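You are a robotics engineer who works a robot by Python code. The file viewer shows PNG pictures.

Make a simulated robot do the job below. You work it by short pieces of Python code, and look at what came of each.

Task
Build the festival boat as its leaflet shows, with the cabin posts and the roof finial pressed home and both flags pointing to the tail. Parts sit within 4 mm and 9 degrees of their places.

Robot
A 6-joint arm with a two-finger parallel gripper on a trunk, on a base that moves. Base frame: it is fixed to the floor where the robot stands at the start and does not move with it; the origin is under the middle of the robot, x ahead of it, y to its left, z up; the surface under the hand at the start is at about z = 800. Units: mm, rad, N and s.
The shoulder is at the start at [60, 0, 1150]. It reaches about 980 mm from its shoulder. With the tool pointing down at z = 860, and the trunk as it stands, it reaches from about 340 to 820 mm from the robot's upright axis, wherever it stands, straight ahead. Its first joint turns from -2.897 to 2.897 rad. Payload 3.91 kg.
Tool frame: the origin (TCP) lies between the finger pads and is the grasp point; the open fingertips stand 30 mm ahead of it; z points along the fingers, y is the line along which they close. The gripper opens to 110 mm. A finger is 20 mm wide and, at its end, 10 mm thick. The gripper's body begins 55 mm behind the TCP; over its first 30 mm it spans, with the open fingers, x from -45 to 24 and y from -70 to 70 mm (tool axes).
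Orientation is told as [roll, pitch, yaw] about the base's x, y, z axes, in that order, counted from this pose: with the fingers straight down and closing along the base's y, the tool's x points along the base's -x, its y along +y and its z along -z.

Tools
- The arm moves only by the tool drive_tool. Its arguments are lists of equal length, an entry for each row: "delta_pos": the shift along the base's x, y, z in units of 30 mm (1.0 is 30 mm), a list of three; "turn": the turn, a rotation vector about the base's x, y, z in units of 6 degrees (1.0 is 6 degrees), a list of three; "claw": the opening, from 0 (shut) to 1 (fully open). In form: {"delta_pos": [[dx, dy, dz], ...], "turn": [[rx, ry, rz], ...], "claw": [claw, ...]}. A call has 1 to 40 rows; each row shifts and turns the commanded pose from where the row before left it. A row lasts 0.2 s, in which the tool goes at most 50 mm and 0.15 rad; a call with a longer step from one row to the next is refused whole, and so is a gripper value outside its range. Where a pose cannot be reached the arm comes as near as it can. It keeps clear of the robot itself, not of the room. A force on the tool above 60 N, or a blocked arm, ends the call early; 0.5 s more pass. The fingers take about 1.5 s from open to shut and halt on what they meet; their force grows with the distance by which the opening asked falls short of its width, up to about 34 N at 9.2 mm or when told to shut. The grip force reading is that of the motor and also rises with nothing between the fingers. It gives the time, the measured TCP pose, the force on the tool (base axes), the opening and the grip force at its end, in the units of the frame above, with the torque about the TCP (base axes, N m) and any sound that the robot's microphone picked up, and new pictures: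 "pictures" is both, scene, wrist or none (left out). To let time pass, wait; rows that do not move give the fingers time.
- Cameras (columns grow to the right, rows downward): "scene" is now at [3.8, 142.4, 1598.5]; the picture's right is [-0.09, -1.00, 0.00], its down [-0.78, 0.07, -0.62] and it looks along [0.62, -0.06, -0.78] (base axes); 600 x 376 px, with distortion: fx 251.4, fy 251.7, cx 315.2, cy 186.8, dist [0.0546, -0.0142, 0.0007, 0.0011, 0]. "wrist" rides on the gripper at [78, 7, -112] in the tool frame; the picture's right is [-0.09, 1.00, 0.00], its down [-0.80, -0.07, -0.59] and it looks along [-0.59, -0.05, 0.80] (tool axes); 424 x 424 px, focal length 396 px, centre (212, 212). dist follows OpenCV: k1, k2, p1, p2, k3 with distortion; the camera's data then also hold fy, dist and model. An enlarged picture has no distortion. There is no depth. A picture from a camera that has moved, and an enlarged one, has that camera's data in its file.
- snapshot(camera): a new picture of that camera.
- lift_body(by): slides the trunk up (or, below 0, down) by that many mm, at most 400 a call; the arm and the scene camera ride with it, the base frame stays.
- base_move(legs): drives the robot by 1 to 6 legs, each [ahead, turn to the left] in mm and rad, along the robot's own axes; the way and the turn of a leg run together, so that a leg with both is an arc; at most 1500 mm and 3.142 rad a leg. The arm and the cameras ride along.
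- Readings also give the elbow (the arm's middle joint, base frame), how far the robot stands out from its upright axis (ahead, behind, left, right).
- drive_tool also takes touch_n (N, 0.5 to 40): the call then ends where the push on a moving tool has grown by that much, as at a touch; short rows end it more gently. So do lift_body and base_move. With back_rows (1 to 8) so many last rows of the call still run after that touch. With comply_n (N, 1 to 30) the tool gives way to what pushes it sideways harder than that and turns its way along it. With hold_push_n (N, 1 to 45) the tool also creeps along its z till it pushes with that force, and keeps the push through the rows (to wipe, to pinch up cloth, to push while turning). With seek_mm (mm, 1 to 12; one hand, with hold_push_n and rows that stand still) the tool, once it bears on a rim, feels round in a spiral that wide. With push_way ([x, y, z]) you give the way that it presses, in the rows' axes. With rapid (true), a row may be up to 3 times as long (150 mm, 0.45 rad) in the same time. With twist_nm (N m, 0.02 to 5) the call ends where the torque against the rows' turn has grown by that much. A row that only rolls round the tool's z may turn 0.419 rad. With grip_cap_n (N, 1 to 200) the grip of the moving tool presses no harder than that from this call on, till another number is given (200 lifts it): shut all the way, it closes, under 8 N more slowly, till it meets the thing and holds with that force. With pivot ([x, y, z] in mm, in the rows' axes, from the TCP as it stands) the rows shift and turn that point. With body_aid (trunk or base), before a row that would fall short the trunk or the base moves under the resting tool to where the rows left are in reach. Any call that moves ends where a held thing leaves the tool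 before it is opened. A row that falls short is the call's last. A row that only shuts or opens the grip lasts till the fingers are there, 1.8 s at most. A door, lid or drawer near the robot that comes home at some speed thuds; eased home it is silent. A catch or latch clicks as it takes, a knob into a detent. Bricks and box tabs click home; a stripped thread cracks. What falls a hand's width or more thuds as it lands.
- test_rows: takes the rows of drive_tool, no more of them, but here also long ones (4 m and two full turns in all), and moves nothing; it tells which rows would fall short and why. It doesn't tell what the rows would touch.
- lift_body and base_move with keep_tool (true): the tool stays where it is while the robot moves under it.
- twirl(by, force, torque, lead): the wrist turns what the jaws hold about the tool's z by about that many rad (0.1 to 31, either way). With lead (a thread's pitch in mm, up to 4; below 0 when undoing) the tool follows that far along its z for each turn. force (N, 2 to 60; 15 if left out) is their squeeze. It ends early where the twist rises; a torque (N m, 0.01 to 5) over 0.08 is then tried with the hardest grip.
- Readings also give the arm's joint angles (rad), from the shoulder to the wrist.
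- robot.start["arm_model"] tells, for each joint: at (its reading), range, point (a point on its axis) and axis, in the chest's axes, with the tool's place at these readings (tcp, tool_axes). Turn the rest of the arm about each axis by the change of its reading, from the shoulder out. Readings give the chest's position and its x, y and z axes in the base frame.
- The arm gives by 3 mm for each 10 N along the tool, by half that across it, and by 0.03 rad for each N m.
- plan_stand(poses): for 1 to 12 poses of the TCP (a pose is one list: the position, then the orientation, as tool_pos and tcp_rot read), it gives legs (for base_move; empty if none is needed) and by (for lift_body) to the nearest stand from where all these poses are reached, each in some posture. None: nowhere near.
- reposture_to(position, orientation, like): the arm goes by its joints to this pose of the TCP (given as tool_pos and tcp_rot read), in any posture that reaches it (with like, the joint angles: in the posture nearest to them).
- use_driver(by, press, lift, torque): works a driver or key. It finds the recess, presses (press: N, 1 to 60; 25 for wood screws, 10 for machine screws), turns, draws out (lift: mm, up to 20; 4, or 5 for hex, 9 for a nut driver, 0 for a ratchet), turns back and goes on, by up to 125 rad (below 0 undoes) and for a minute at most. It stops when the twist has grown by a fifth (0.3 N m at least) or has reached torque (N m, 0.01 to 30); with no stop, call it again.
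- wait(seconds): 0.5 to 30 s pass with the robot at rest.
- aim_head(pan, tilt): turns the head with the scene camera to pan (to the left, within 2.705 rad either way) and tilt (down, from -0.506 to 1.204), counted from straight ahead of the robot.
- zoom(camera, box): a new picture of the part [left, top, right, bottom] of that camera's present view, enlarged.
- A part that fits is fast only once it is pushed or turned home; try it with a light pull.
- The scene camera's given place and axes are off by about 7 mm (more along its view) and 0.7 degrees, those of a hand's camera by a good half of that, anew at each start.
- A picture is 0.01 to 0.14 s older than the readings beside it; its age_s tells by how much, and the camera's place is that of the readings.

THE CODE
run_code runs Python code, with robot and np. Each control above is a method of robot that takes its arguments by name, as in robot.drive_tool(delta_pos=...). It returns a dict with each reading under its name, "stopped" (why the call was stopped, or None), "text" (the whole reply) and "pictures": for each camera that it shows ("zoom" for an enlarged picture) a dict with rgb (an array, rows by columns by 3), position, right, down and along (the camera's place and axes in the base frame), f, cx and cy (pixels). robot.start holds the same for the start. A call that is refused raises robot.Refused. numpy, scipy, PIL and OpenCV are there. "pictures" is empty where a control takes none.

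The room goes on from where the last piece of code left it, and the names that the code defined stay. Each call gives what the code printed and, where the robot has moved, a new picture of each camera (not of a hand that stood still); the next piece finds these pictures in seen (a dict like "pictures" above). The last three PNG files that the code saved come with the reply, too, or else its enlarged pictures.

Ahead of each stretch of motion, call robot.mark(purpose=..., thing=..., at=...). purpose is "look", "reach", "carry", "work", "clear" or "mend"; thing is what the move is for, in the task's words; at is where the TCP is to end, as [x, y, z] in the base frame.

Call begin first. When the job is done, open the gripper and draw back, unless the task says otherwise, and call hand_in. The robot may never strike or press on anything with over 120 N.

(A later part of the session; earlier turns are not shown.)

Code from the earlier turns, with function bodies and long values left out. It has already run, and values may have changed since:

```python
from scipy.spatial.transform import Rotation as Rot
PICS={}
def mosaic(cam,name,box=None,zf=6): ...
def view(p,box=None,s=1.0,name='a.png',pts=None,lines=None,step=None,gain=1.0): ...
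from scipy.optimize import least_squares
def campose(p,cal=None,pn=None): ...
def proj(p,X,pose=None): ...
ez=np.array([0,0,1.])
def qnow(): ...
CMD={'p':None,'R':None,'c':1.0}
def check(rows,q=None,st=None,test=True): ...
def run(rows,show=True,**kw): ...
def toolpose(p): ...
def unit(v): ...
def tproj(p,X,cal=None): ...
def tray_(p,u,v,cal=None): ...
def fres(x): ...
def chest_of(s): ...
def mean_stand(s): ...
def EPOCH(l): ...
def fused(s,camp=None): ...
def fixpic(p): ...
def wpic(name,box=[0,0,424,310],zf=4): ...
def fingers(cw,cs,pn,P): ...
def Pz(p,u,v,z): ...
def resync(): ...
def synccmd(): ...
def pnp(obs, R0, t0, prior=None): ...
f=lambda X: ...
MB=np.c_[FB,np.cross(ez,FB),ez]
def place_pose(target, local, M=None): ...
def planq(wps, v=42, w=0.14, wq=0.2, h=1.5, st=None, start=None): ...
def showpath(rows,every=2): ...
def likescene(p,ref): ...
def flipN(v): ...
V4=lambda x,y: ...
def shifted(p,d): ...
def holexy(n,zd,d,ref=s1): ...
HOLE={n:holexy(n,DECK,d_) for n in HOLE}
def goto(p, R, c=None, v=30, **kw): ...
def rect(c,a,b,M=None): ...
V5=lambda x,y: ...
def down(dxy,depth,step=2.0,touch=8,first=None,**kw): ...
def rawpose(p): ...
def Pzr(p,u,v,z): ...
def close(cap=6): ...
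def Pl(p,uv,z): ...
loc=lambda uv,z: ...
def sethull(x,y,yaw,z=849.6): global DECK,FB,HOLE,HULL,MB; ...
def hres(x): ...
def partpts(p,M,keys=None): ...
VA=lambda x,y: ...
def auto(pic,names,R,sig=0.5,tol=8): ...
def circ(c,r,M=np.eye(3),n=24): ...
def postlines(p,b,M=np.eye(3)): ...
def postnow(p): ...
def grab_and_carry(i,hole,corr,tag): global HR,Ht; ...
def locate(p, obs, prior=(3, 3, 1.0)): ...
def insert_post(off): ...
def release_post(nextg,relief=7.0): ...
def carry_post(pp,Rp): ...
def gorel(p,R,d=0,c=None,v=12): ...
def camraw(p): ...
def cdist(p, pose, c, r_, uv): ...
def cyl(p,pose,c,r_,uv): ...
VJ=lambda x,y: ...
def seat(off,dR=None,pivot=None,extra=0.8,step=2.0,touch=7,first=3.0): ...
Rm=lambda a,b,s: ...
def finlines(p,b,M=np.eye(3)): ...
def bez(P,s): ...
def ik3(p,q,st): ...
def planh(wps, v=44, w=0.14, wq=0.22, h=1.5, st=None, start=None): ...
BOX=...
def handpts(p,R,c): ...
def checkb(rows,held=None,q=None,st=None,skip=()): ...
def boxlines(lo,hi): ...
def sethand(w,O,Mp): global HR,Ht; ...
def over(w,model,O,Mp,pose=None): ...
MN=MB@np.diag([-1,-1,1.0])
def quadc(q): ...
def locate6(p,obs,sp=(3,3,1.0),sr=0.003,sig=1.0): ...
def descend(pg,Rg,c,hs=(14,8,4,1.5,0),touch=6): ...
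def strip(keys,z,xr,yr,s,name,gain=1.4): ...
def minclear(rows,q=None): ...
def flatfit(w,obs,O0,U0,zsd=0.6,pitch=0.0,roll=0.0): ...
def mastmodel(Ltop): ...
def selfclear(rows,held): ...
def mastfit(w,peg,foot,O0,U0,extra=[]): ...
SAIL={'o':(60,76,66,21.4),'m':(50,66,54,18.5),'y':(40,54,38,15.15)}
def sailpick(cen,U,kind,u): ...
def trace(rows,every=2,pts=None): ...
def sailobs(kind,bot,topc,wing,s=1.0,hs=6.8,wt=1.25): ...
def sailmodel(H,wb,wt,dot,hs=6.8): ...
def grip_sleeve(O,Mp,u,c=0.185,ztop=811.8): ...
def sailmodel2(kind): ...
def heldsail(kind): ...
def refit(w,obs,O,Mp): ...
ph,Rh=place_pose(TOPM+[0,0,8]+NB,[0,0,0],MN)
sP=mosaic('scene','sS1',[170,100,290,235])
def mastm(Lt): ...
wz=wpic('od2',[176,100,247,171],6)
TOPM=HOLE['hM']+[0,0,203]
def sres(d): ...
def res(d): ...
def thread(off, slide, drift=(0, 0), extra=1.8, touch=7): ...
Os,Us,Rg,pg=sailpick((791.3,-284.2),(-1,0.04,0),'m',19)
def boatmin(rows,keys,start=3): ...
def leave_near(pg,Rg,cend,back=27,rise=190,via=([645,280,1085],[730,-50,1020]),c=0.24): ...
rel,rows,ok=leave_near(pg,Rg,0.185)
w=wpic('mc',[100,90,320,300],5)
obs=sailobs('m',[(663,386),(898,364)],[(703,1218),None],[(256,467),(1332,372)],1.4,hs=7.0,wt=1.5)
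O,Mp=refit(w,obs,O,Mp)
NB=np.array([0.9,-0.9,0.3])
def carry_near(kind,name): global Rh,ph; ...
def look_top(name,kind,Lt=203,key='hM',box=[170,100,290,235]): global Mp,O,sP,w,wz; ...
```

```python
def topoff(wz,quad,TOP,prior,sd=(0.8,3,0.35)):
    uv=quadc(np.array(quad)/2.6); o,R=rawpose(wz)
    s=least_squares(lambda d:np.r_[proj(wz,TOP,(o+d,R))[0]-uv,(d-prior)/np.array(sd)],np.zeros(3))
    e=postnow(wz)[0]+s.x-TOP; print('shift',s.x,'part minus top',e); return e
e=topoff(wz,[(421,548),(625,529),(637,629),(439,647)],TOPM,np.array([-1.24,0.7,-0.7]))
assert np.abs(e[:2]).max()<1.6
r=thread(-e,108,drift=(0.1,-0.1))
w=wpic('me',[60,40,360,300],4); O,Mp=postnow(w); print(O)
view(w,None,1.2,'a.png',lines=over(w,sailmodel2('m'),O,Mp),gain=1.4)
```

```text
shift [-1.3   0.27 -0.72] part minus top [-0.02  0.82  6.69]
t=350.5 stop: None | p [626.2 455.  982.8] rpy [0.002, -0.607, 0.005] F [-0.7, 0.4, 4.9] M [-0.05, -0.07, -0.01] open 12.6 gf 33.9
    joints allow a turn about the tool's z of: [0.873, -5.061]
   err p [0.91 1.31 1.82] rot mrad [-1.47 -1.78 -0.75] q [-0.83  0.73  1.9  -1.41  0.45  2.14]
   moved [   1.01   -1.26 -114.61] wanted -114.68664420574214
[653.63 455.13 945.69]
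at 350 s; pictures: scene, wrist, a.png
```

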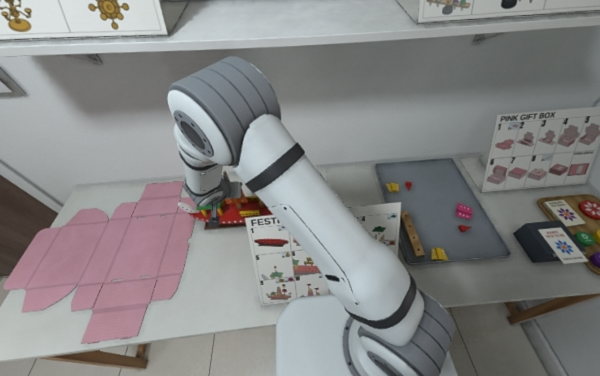

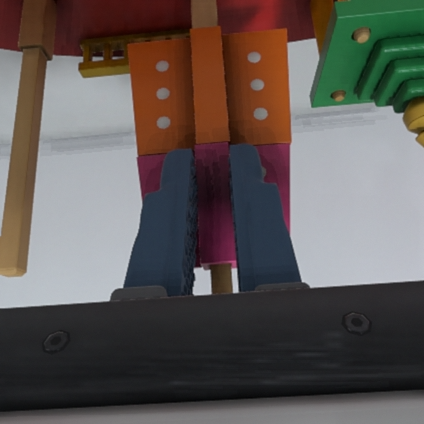

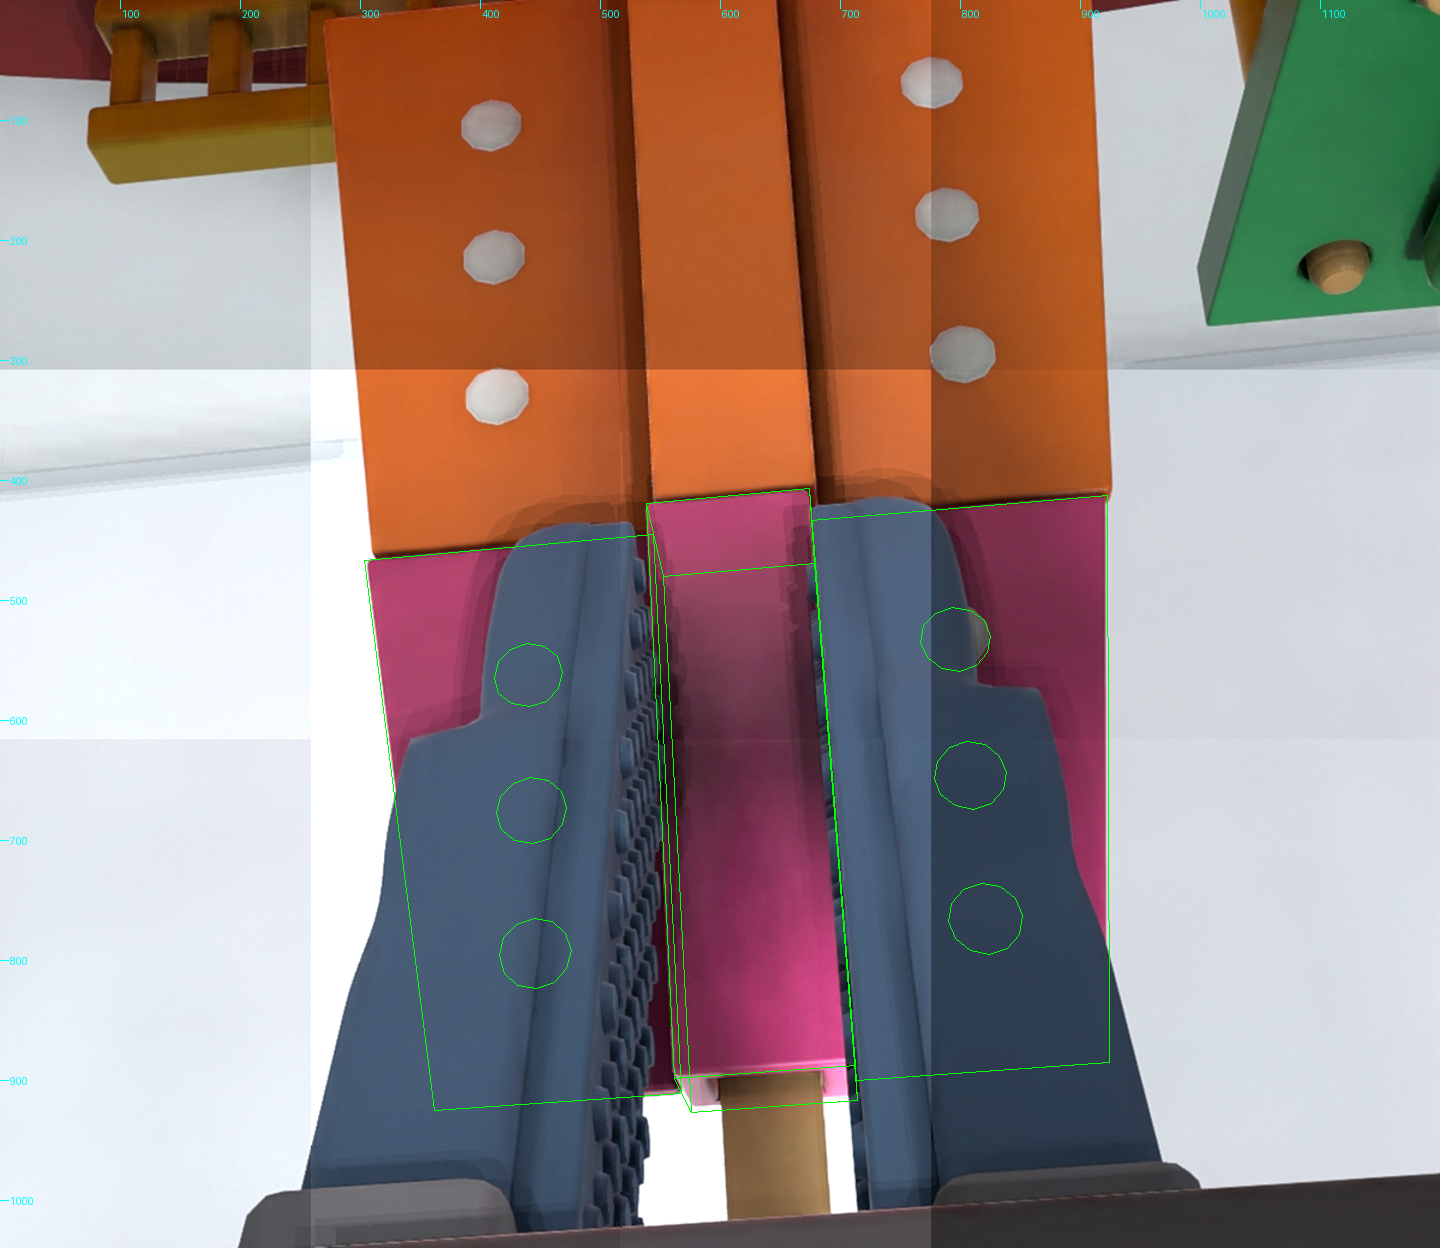

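```python
BOX['mainS']=([644,417,884],[659,495,995])
Os,Us,Rg,pg=sailpick((730.6,-153.2),(-0.998,0.06,0),'y',16)
rel,rows,ok=leave_near(pg,Rg,0.185,rise=130,via=([645,280,1090],[720,20,1040]))
if ok:
    robot.mark(purpose='clear',thing='magenta sail on the main mast',at=[float(x) for x in rows[1][0]])
    run(rel+rows[:2],show=False)
    robot.mark(purpose='reach',thing='yellow sail for the main mast',at=[float(x) for x in pg])
    r=run(rows[2:])
    w=wpic('ya',[80,80,360,300],4)
    Mp=np.c_[np.cross(ez,Us),ez,Us]
    view(w,None,1.4,'a.png',gain=1.3,lines=over(w,sailmodel2('y'),Os,Mp))
```

```text
rows 30 end q [0.54 1.07 2.   2.66 0.9  0.04] lim 0.20 dq 0.22 err 0.0 minbend 0.45 {'leaf': 57, 'shelf': 45}
  test: every row is in reach
  near: {'table': (32, 29), 'main': (7, 0), 'mainS': (0, 0)}
boat 17.95313345890252
t=357.7 stop: None | p [ 714.6 -152.6  859.2] rpy [0.008, 0.958, 3.095] F [0.8, 0.3, 0.1] M [0.02, 0.0, -0.01] open 20.6 gf 0.1
    joints allow a turn about the tool's z of: [2.967, -2.967]
   err p [-1.19 -0.29 -0.5 ] rot mrad [-4.49  2.17  6.91] q [0.54 1.07 2.   2.65 0.9  0.03]
at 358 s; pictures: scene, wrist, a.png
```

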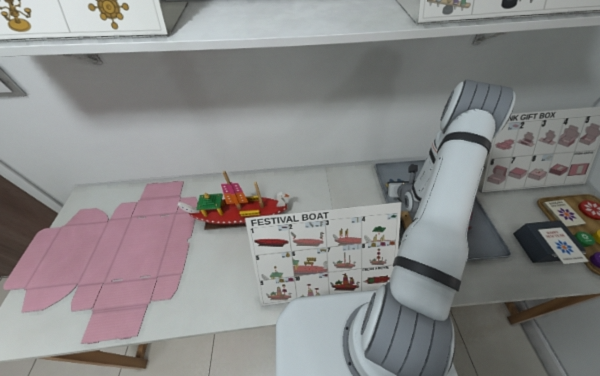

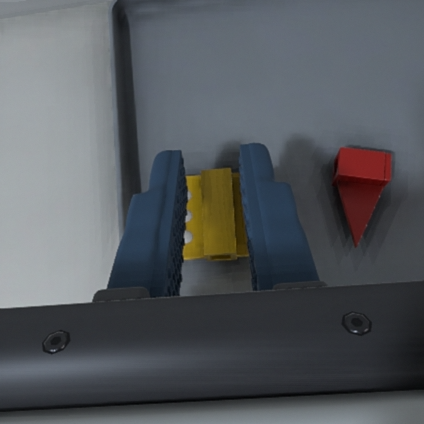

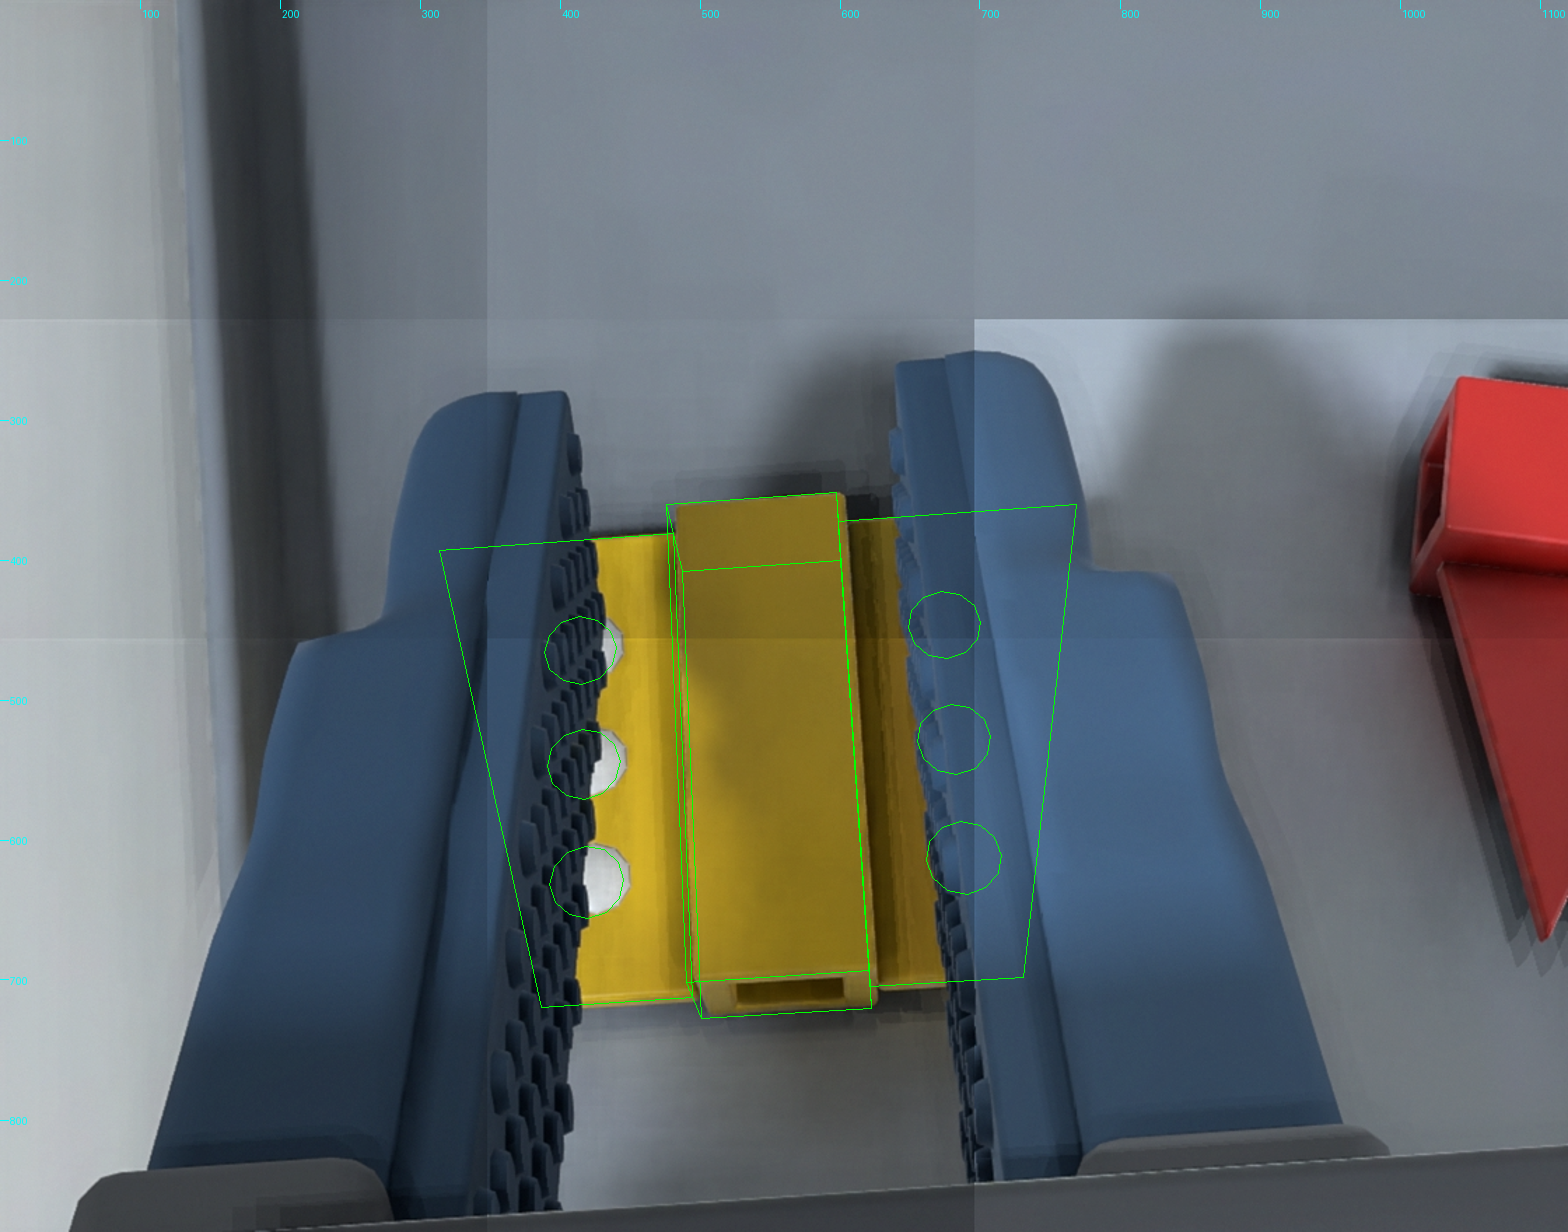

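```python
wf2=wpic('f2pre',[320,130,420,260],5)
obs=sailobs('y',[(674,504),(846,491)],[(694,982),(877,970)],[None,None],1.4,hs=7.0,wt=1.5)
O,Mp=flatfit(w,obs,Os,Us,zsd=0.1); print(O,Mp[:,2])
r=grip_sleeve(O,Mp,16,ztop=812.0)
w=wpic('yc',[100,90,320,300],5); view(w,None,1.4,'a.png',gain=1.3); view(wf2,None,2,'b.png',gain=1.3)
```

```text
flatfit [-0.01 -0.69  0.   -0.24] res px [ 0.6 -0.1 -0.7  0.6 -0.  -0.6  0.2  0.1]
[ 750.55 -155.09  810.6 ] [-1.    0.06  0.  ]
t=360.0 stop: stopped in row 8: the force on the tool changed by as much as was asked; the commanded pose now lies on the row's line, as far along as the tool got | p [ 717.6 -151.6  838. ] rpy [-0.007, 0.959, 3.074] F [-0.1, 1.5, 0.6] M [-0.01, 0.02, 0.02] open 20.6 gf 0.1
    joints allow a turn about the tool's z of: [2.967, -2.967] / stopped in row 8: the force on the tool changed by as much as was asked; the commanded pose now lies on the row's line, as far along as the tool got
   err p [1.23 1.05 1.24] rot mrad [-0.88  2.45  6.97] q [0.53 1.12 1.97 2.67 0.92 0.03]
   off [1.54 1.11 0.96]
corner [ 736.12 -152.87  812.95] in part frame [-1.31  2.35 14.54]
t=361.7 stop: None | p [ 717.7 -151.6  838.1] rpy [-0.006, 0.963, 3.074] F [0.4, -0.3, 0.9] M [-0.01, -0.04, 0.02] open 12.9 gf 30.4
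    mean force: [0.18, -0.32, 1.28] / joints allow a turn about the tool's z of: [2.967, -2.967]
   err p [ 0.38  0.21 -0.36] rot mrad [-0.77 -3.39 -0.93] q [0.54 1.12 1.97 2.67 0.92 0.03]
at 362 s; pictures: scene, wrist, a.png, b.png
```

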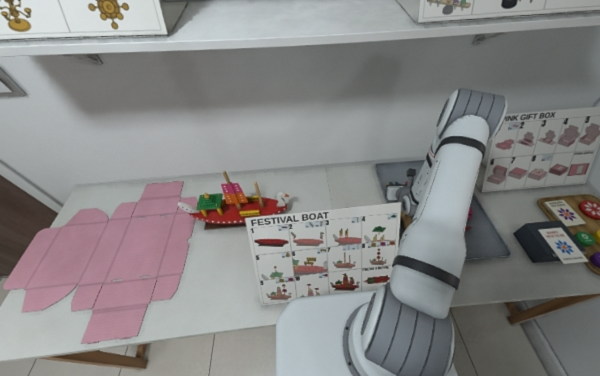

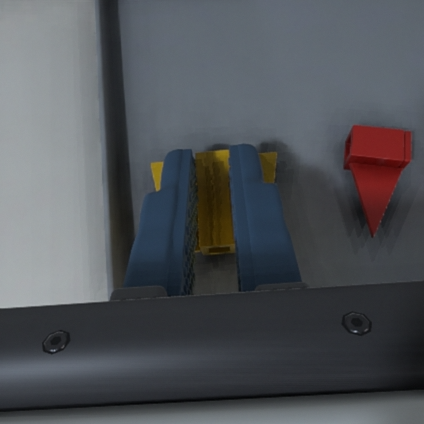

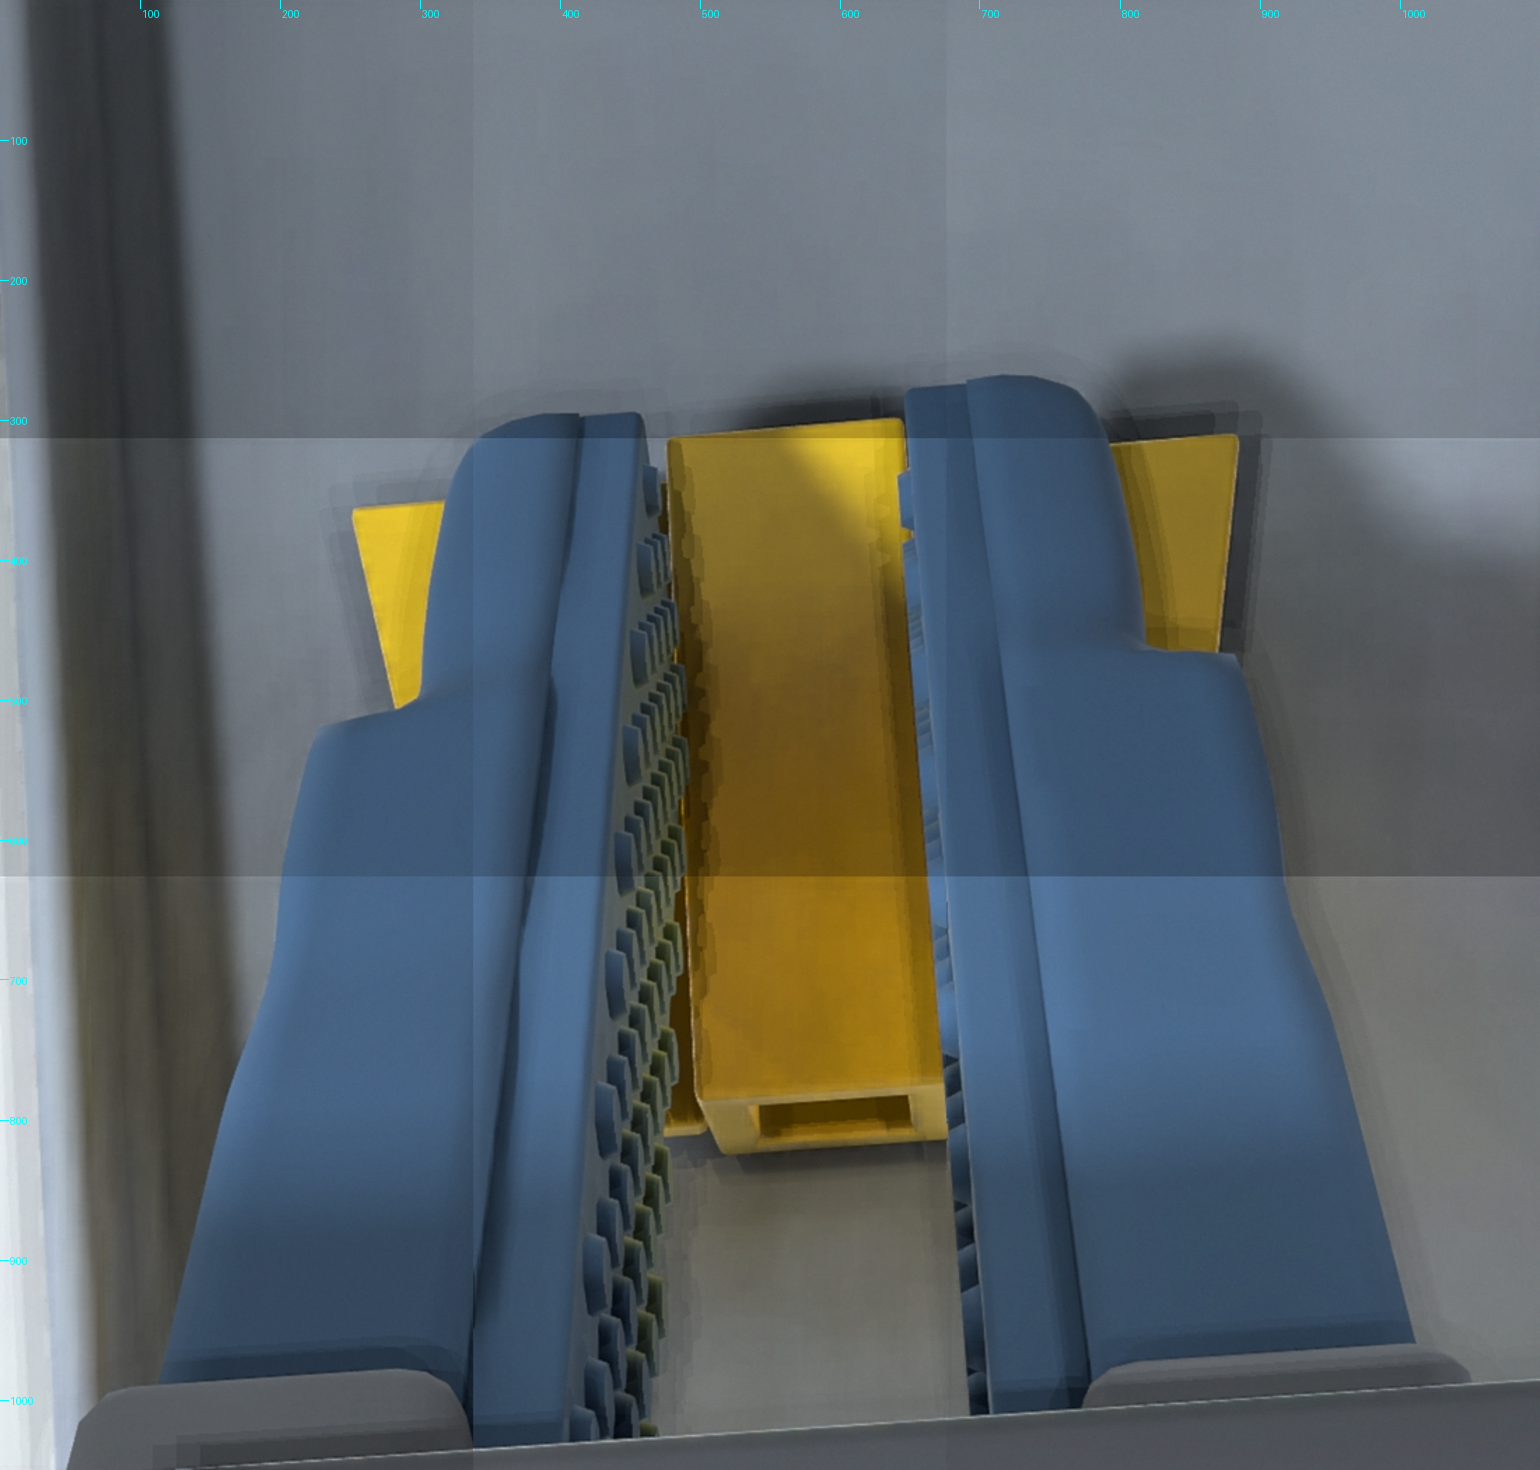

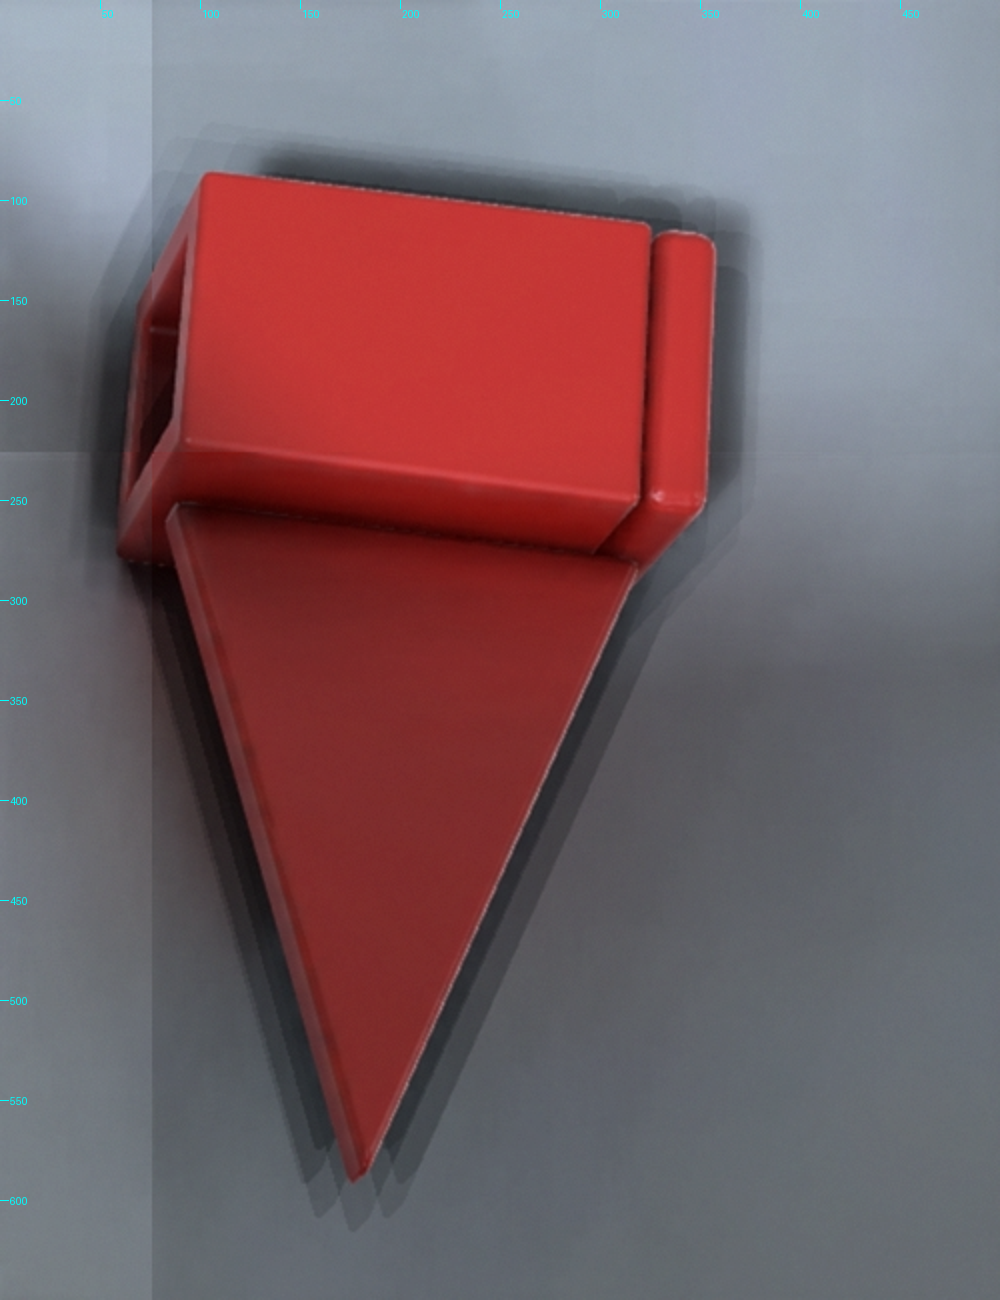

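```python
obs=sailobs('y',[(667,439),(901,417)],[(697,1099),None],[(351,509),(1239,433)],1.4,hs=7.0,wt=1.5)
O,Mp=refit(w,obs,O,Mp)
NB=np.array([0.9,-1.2,0.3])
r=carry_near('y','yellow sail for the main mast'); look_top('yd','y')
```

```text
axis z 810.902422189574
flatfit [ 0.26  0.85 -0.01  0.24] res px [-1.7 -1.4  2.2 -0.6 -0.4  3.7 -2.7 -1.   2.4 -1.7]
Ht [-2.94  0.13 43.47]
[[ 0.    0.82 -0.57]
 [ 1.   -0.    0.  ]
 [ 0.   -0.57 -0.82]]
rows 31 end q [-0.83  0.52  1.89 -1.02  0.52  1.7 ] lim 0.20 dq 0.21 err 0.0 minbend 0.52 {'leaf': 56, 'shelf': 43}
  test: every row is in reach
  near: {'table': (17, 0), 'main': (15, 30), 'rack': (34, 0), 'part-table': (6, 0), 'part-main': (7, 30)}
t=368.4 stop: None | p [ 624.6  454.9 1093.8] rpy [0.0, -0.606, 0.002] F [0.2, 0.0, 0.1] M [-0.03, -0.01, 0.0] open 12.9 gf 30.2
    joints allow a turn about the tool's z of: [1.222, -4.712]
   err p [-0.5   0.52 -0.09] rot mrad [-1.98  2.32 -3.61] q [-0.83  0.52  1.89 -1.01  0.53  1.69]
[ 651.9   455.23 1060.12] [-0.2   1.16 -1.86]
at 368 s; pictures: scene, wrist, a.png, b.png, c.png
```

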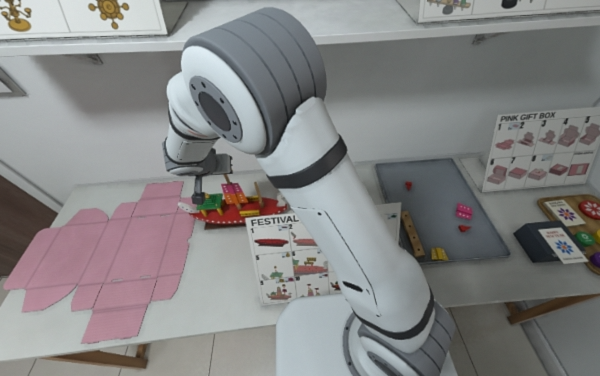

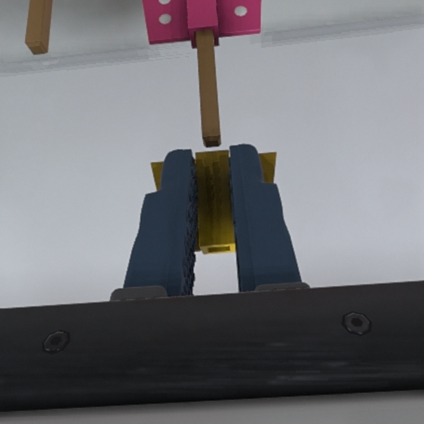

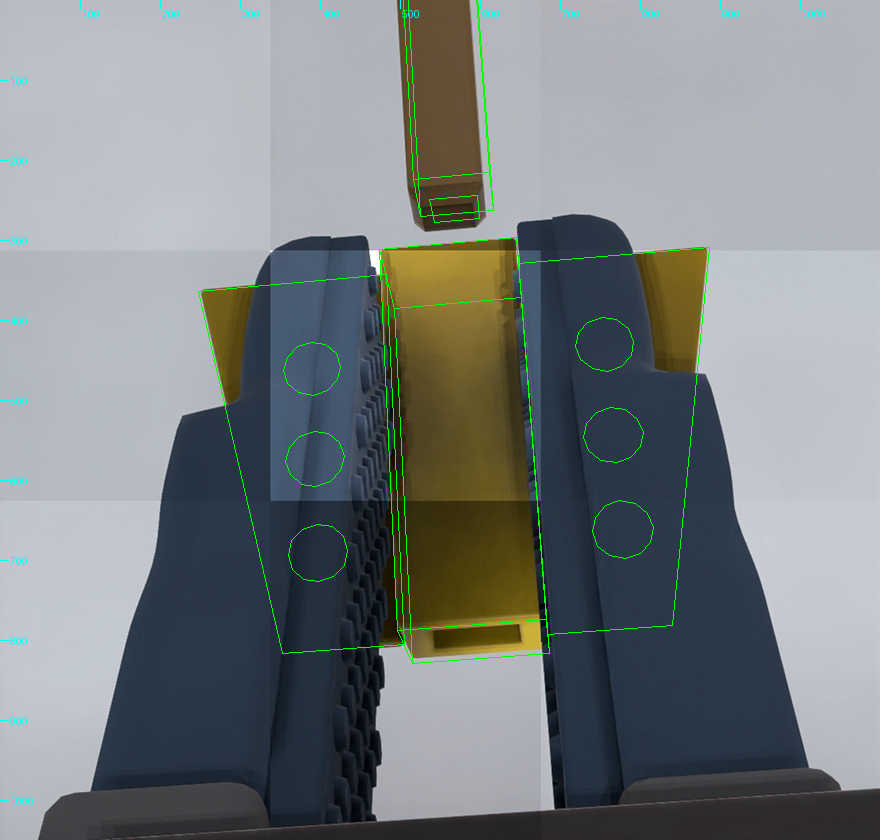

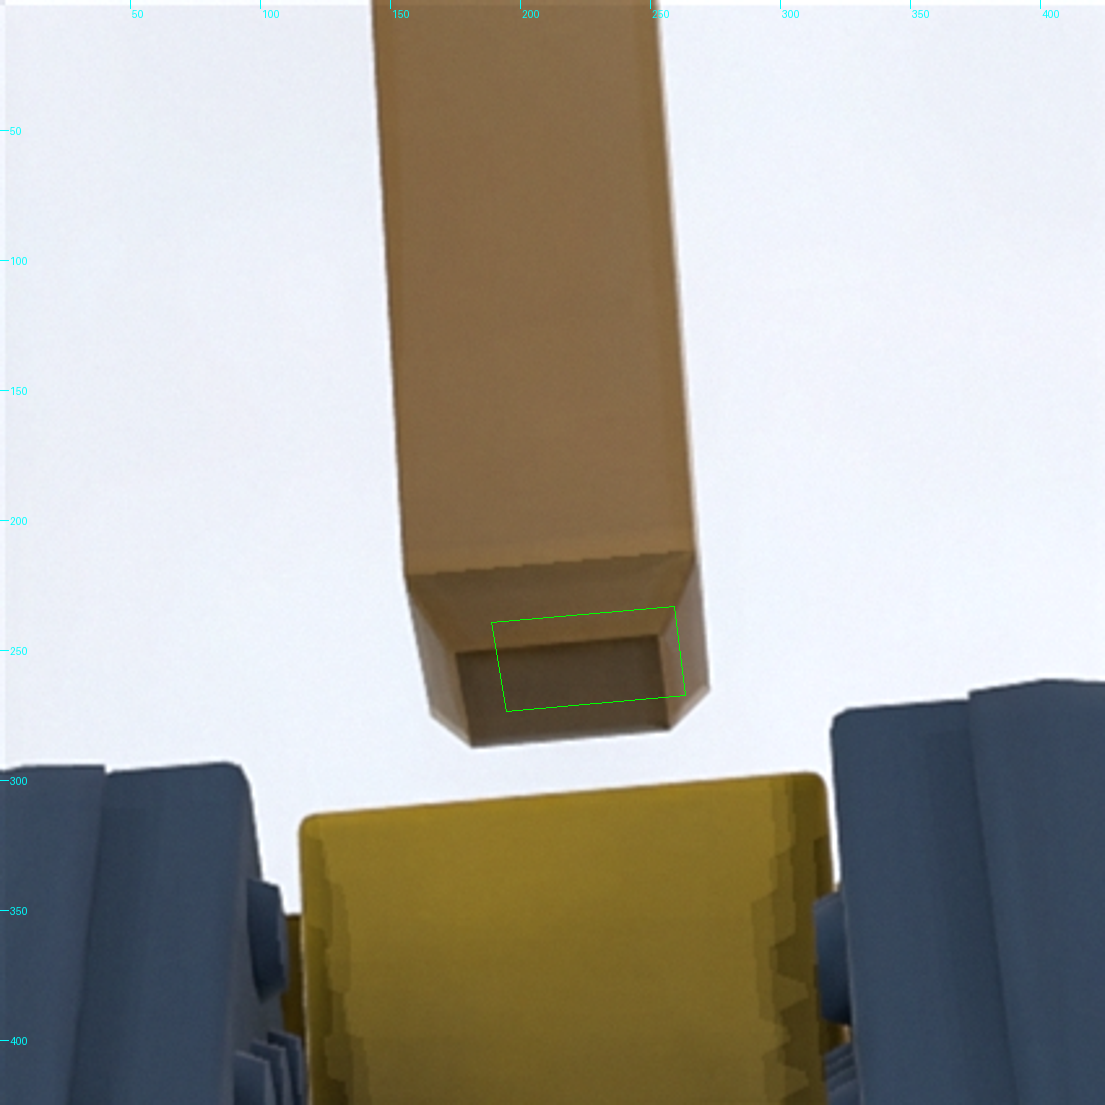

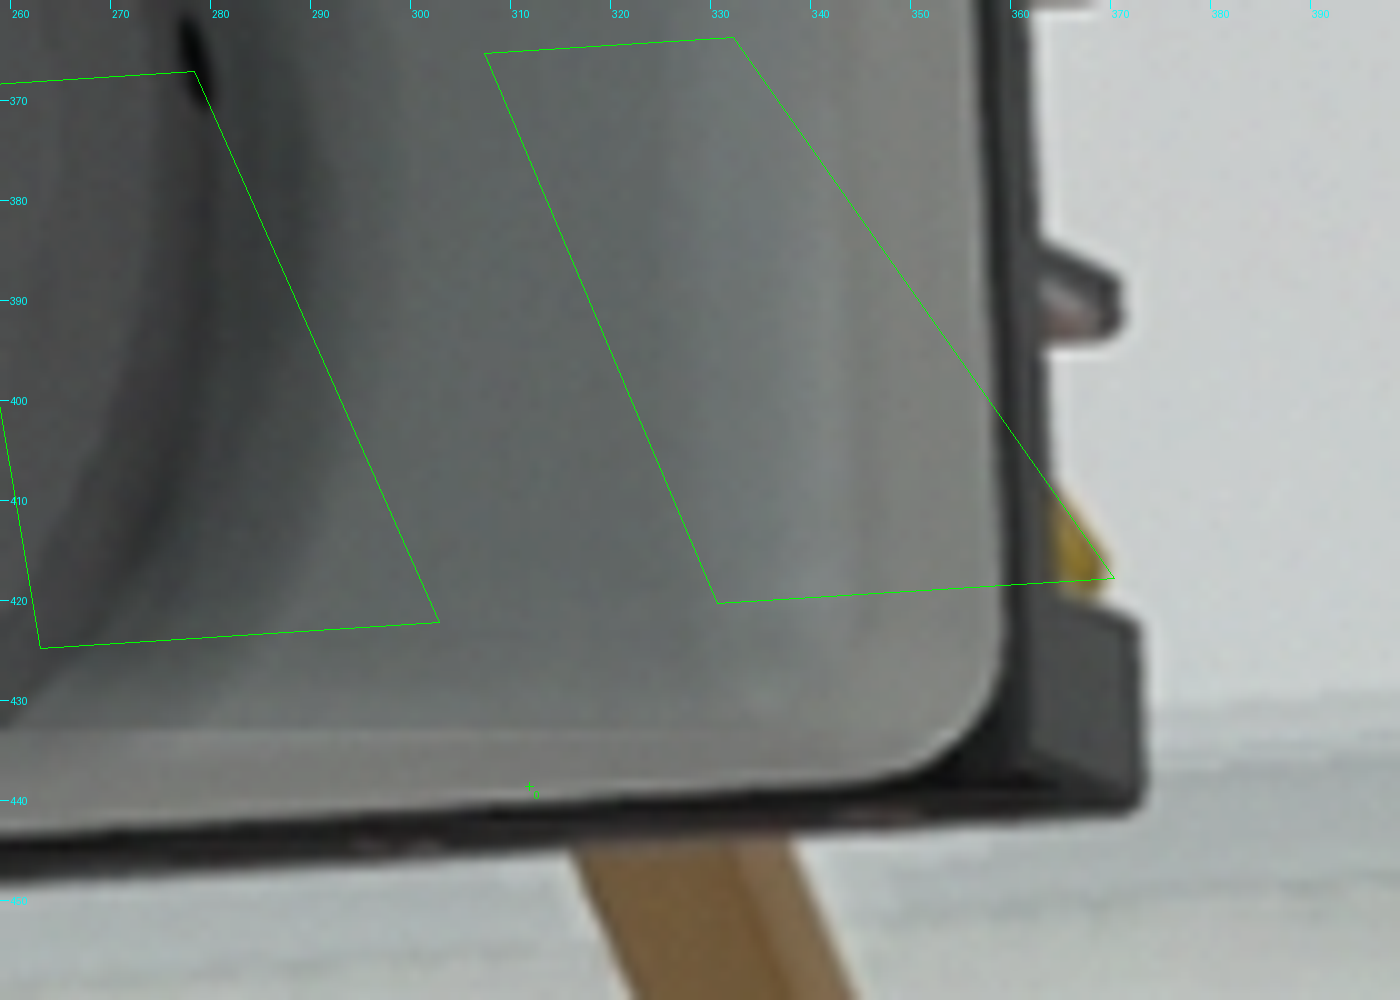

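```python
quad=[(455,653),(658,634),(670,729),(472,748)]
e=topoff(wz,quad,TOPM,np.array([-1.24,0.7,-0.7]))
print(e)
import inspect
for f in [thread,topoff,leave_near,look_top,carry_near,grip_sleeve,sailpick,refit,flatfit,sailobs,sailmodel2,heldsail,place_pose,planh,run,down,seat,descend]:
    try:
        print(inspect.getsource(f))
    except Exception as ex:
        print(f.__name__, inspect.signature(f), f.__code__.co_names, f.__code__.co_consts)
```

```text
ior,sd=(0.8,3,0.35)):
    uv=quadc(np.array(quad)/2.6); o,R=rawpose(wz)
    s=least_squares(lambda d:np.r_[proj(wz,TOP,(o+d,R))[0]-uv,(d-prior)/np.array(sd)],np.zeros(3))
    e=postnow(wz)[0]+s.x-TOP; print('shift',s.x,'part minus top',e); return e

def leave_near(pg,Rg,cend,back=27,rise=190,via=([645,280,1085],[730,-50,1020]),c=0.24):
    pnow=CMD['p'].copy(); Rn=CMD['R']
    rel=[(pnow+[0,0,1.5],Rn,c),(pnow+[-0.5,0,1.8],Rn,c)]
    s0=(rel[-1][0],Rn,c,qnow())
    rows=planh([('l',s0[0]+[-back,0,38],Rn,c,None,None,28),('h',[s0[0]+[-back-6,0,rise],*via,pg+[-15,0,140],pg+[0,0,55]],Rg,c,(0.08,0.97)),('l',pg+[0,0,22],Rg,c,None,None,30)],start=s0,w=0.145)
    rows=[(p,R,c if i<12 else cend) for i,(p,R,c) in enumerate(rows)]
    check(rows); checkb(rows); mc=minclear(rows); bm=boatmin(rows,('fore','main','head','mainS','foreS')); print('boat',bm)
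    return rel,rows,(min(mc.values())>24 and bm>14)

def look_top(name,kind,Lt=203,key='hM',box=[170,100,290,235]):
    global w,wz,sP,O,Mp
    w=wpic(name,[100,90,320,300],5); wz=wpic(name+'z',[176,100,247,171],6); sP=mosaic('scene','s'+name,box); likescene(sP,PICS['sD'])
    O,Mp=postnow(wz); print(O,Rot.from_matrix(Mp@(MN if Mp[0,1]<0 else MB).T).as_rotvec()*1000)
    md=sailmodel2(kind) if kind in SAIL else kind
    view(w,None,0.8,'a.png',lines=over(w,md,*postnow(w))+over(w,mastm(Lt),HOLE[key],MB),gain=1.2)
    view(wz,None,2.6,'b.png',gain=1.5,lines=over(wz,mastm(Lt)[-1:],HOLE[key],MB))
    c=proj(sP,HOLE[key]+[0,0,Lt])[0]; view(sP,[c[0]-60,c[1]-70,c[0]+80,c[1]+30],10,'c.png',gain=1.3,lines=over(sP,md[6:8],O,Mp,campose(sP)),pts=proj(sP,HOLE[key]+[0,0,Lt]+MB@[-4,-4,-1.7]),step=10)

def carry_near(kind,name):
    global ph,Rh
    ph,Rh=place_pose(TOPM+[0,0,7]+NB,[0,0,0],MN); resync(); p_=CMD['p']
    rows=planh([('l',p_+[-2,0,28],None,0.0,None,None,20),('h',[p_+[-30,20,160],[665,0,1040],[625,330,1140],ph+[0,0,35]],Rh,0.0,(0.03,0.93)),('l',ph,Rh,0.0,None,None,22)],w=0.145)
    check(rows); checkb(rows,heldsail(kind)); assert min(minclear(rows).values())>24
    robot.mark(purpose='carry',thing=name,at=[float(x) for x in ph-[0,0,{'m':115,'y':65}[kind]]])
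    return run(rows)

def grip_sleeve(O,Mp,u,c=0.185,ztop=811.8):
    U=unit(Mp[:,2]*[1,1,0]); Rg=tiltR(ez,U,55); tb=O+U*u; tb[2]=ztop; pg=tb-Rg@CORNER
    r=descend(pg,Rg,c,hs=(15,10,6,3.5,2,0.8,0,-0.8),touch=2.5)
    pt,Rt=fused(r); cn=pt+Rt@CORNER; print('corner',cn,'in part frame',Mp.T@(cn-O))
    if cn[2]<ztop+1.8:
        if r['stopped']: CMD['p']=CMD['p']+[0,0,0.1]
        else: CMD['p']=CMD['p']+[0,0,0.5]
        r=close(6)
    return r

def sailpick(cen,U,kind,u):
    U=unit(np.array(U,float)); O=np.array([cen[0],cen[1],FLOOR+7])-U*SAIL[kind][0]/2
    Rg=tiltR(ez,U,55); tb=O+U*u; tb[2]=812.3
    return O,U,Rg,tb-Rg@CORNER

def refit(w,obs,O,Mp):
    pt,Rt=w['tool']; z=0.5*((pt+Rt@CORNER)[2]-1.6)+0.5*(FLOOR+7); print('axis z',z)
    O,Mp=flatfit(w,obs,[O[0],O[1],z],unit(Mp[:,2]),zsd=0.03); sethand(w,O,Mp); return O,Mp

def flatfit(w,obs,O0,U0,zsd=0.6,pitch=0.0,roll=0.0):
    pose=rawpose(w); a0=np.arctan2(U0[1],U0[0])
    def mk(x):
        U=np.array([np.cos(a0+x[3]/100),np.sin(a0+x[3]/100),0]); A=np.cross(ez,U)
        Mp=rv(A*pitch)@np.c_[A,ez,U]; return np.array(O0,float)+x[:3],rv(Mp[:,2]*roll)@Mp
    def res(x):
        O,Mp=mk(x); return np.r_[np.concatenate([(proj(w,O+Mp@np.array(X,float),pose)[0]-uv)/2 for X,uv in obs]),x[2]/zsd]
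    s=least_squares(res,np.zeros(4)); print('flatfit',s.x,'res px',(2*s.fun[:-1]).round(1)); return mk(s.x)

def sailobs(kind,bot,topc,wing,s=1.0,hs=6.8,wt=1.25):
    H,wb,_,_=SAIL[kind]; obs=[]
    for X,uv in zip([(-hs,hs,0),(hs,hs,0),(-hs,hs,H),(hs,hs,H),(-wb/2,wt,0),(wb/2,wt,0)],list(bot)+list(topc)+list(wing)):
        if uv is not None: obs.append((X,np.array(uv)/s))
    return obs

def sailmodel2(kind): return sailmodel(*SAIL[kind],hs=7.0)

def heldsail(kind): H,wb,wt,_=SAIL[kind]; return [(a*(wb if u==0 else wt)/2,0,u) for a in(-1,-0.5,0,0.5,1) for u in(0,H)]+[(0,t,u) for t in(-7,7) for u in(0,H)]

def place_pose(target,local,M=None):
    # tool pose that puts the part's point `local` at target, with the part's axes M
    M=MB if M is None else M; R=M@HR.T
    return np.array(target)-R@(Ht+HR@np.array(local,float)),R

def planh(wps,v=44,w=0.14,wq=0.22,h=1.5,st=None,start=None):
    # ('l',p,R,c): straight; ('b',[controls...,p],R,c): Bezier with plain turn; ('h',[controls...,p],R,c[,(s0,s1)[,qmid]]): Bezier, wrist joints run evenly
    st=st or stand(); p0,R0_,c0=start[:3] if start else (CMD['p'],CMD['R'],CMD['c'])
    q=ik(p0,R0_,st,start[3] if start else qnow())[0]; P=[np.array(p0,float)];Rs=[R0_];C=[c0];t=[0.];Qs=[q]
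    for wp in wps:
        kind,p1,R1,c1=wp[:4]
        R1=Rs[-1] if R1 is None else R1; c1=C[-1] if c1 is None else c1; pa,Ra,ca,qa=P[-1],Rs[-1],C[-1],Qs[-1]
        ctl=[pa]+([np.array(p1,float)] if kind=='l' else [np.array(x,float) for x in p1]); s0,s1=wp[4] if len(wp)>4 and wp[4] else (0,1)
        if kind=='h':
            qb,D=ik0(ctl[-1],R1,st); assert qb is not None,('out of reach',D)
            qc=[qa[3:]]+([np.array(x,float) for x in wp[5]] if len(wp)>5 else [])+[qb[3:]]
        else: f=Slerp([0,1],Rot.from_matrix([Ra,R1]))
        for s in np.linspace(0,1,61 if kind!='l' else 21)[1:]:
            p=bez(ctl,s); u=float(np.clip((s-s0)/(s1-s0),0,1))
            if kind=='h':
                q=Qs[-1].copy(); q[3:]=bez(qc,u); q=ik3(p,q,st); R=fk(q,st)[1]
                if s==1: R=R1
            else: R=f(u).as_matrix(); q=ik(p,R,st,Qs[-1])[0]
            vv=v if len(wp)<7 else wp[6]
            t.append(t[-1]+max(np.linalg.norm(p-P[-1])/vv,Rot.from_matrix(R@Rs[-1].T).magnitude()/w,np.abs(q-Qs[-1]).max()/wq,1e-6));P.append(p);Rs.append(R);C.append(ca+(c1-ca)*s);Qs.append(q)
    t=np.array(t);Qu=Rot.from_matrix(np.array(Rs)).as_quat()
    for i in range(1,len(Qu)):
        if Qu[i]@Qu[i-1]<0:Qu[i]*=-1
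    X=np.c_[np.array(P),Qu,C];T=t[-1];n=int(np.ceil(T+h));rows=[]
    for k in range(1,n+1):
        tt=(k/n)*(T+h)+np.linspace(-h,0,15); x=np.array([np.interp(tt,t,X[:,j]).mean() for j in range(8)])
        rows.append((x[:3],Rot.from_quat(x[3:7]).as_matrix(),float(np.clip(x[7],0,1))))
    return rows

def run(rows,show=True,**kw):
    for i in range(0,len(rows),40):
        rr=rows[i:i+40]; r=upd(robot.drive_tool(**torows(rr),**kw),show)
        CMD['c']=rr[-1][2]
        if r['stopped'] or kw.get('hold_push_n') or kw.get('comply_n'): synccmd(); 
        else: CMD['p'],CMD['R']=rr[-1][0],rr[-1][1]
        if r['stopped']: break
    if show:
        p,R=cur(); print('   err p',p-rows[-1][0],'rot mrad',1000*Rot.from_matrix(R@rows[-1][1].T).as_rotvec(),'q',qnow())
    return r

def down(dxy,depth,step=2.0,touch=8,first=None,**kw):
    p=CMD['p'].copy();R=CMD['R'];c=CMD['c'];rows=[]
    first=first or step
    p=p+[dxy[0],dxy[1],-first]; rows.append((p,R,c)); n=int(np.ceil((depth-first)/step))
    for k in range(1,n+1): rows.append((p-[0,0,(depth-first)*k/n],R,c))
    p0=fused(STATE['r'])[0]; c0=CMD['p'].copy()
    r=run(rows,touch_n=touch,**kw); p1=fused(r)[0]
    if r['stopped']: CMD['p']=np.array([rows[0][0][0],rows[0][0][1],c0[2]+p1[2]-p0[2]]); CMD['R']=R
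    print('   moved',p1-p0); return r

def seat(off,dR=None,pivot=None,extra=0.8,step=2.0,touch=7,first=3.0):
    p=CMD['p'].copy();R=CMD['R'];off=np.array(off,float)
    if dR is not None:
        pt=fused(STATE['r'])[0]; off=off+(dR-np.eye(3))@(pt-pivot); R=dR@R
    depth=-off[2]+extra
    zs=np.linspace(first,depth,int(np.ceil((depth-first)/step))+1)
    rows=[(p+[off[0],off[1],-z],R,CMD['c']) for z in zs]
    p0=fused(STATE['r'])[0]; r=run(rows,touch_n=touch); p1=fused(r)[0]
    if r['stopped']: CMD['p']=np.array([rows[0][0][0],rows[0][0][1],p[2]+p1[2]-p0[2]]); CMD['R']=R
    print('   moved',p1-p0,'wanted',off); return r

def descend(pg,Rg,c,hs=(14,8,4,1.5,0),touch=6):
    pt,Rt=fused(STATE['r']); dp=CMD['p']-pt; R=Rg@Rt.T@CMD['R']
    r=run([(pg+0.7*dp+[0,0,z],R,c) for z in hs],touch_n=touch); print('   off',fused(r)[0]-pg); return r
at 368 s; pictures: none, as the robot has not moved
```

```python
robot.mark(purpose='carry',thing='yellow sail for the main mast',at=[float(x) for x in CMD['p']-[0,0,65]])
r=thread(-e,58,drift=(0,0))
print(postnow({'state':r}))
w=wpic('yseat',[60,60,380,360],4)
view(w,None,0.8,'a.png',lines=over(w,sailmodel2('y'),*postnow(w)),gain=1.2)
sP=mosaic('scene','syseat',[170,100,290,235])
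view(sP,None,1.2,'c.png',gain=1.3)
```

```text
t=372.3 stop: None | p [ 625.5  454.3 1027.7] rpy [0.002, -0.612, 0.0] F [-0.2, -0.6, 5.1] M [-0.03, -0.07, -0.01] open 12.9 gf 30.0
    joints allow a turn about the tool's z of: [1.047, -4.887]
   err p [ 0.11 -0.    0.61] rot mrad [-0.32 -3.67 -4.47] q [-0.83  0.64  1.9  -1.25  0.47  1.96]
   moved [  0.91  -0.15 -65.46] wanted -64.99740741582514
(array([653.16, 455.1 , 994.99]), array([[-0., -1., -0.],
       [ 1., -0., -0.],
       [ 0., -0.,  1.]]))
at 372 s; pictures: scene, wrist, a.png, c.png
```

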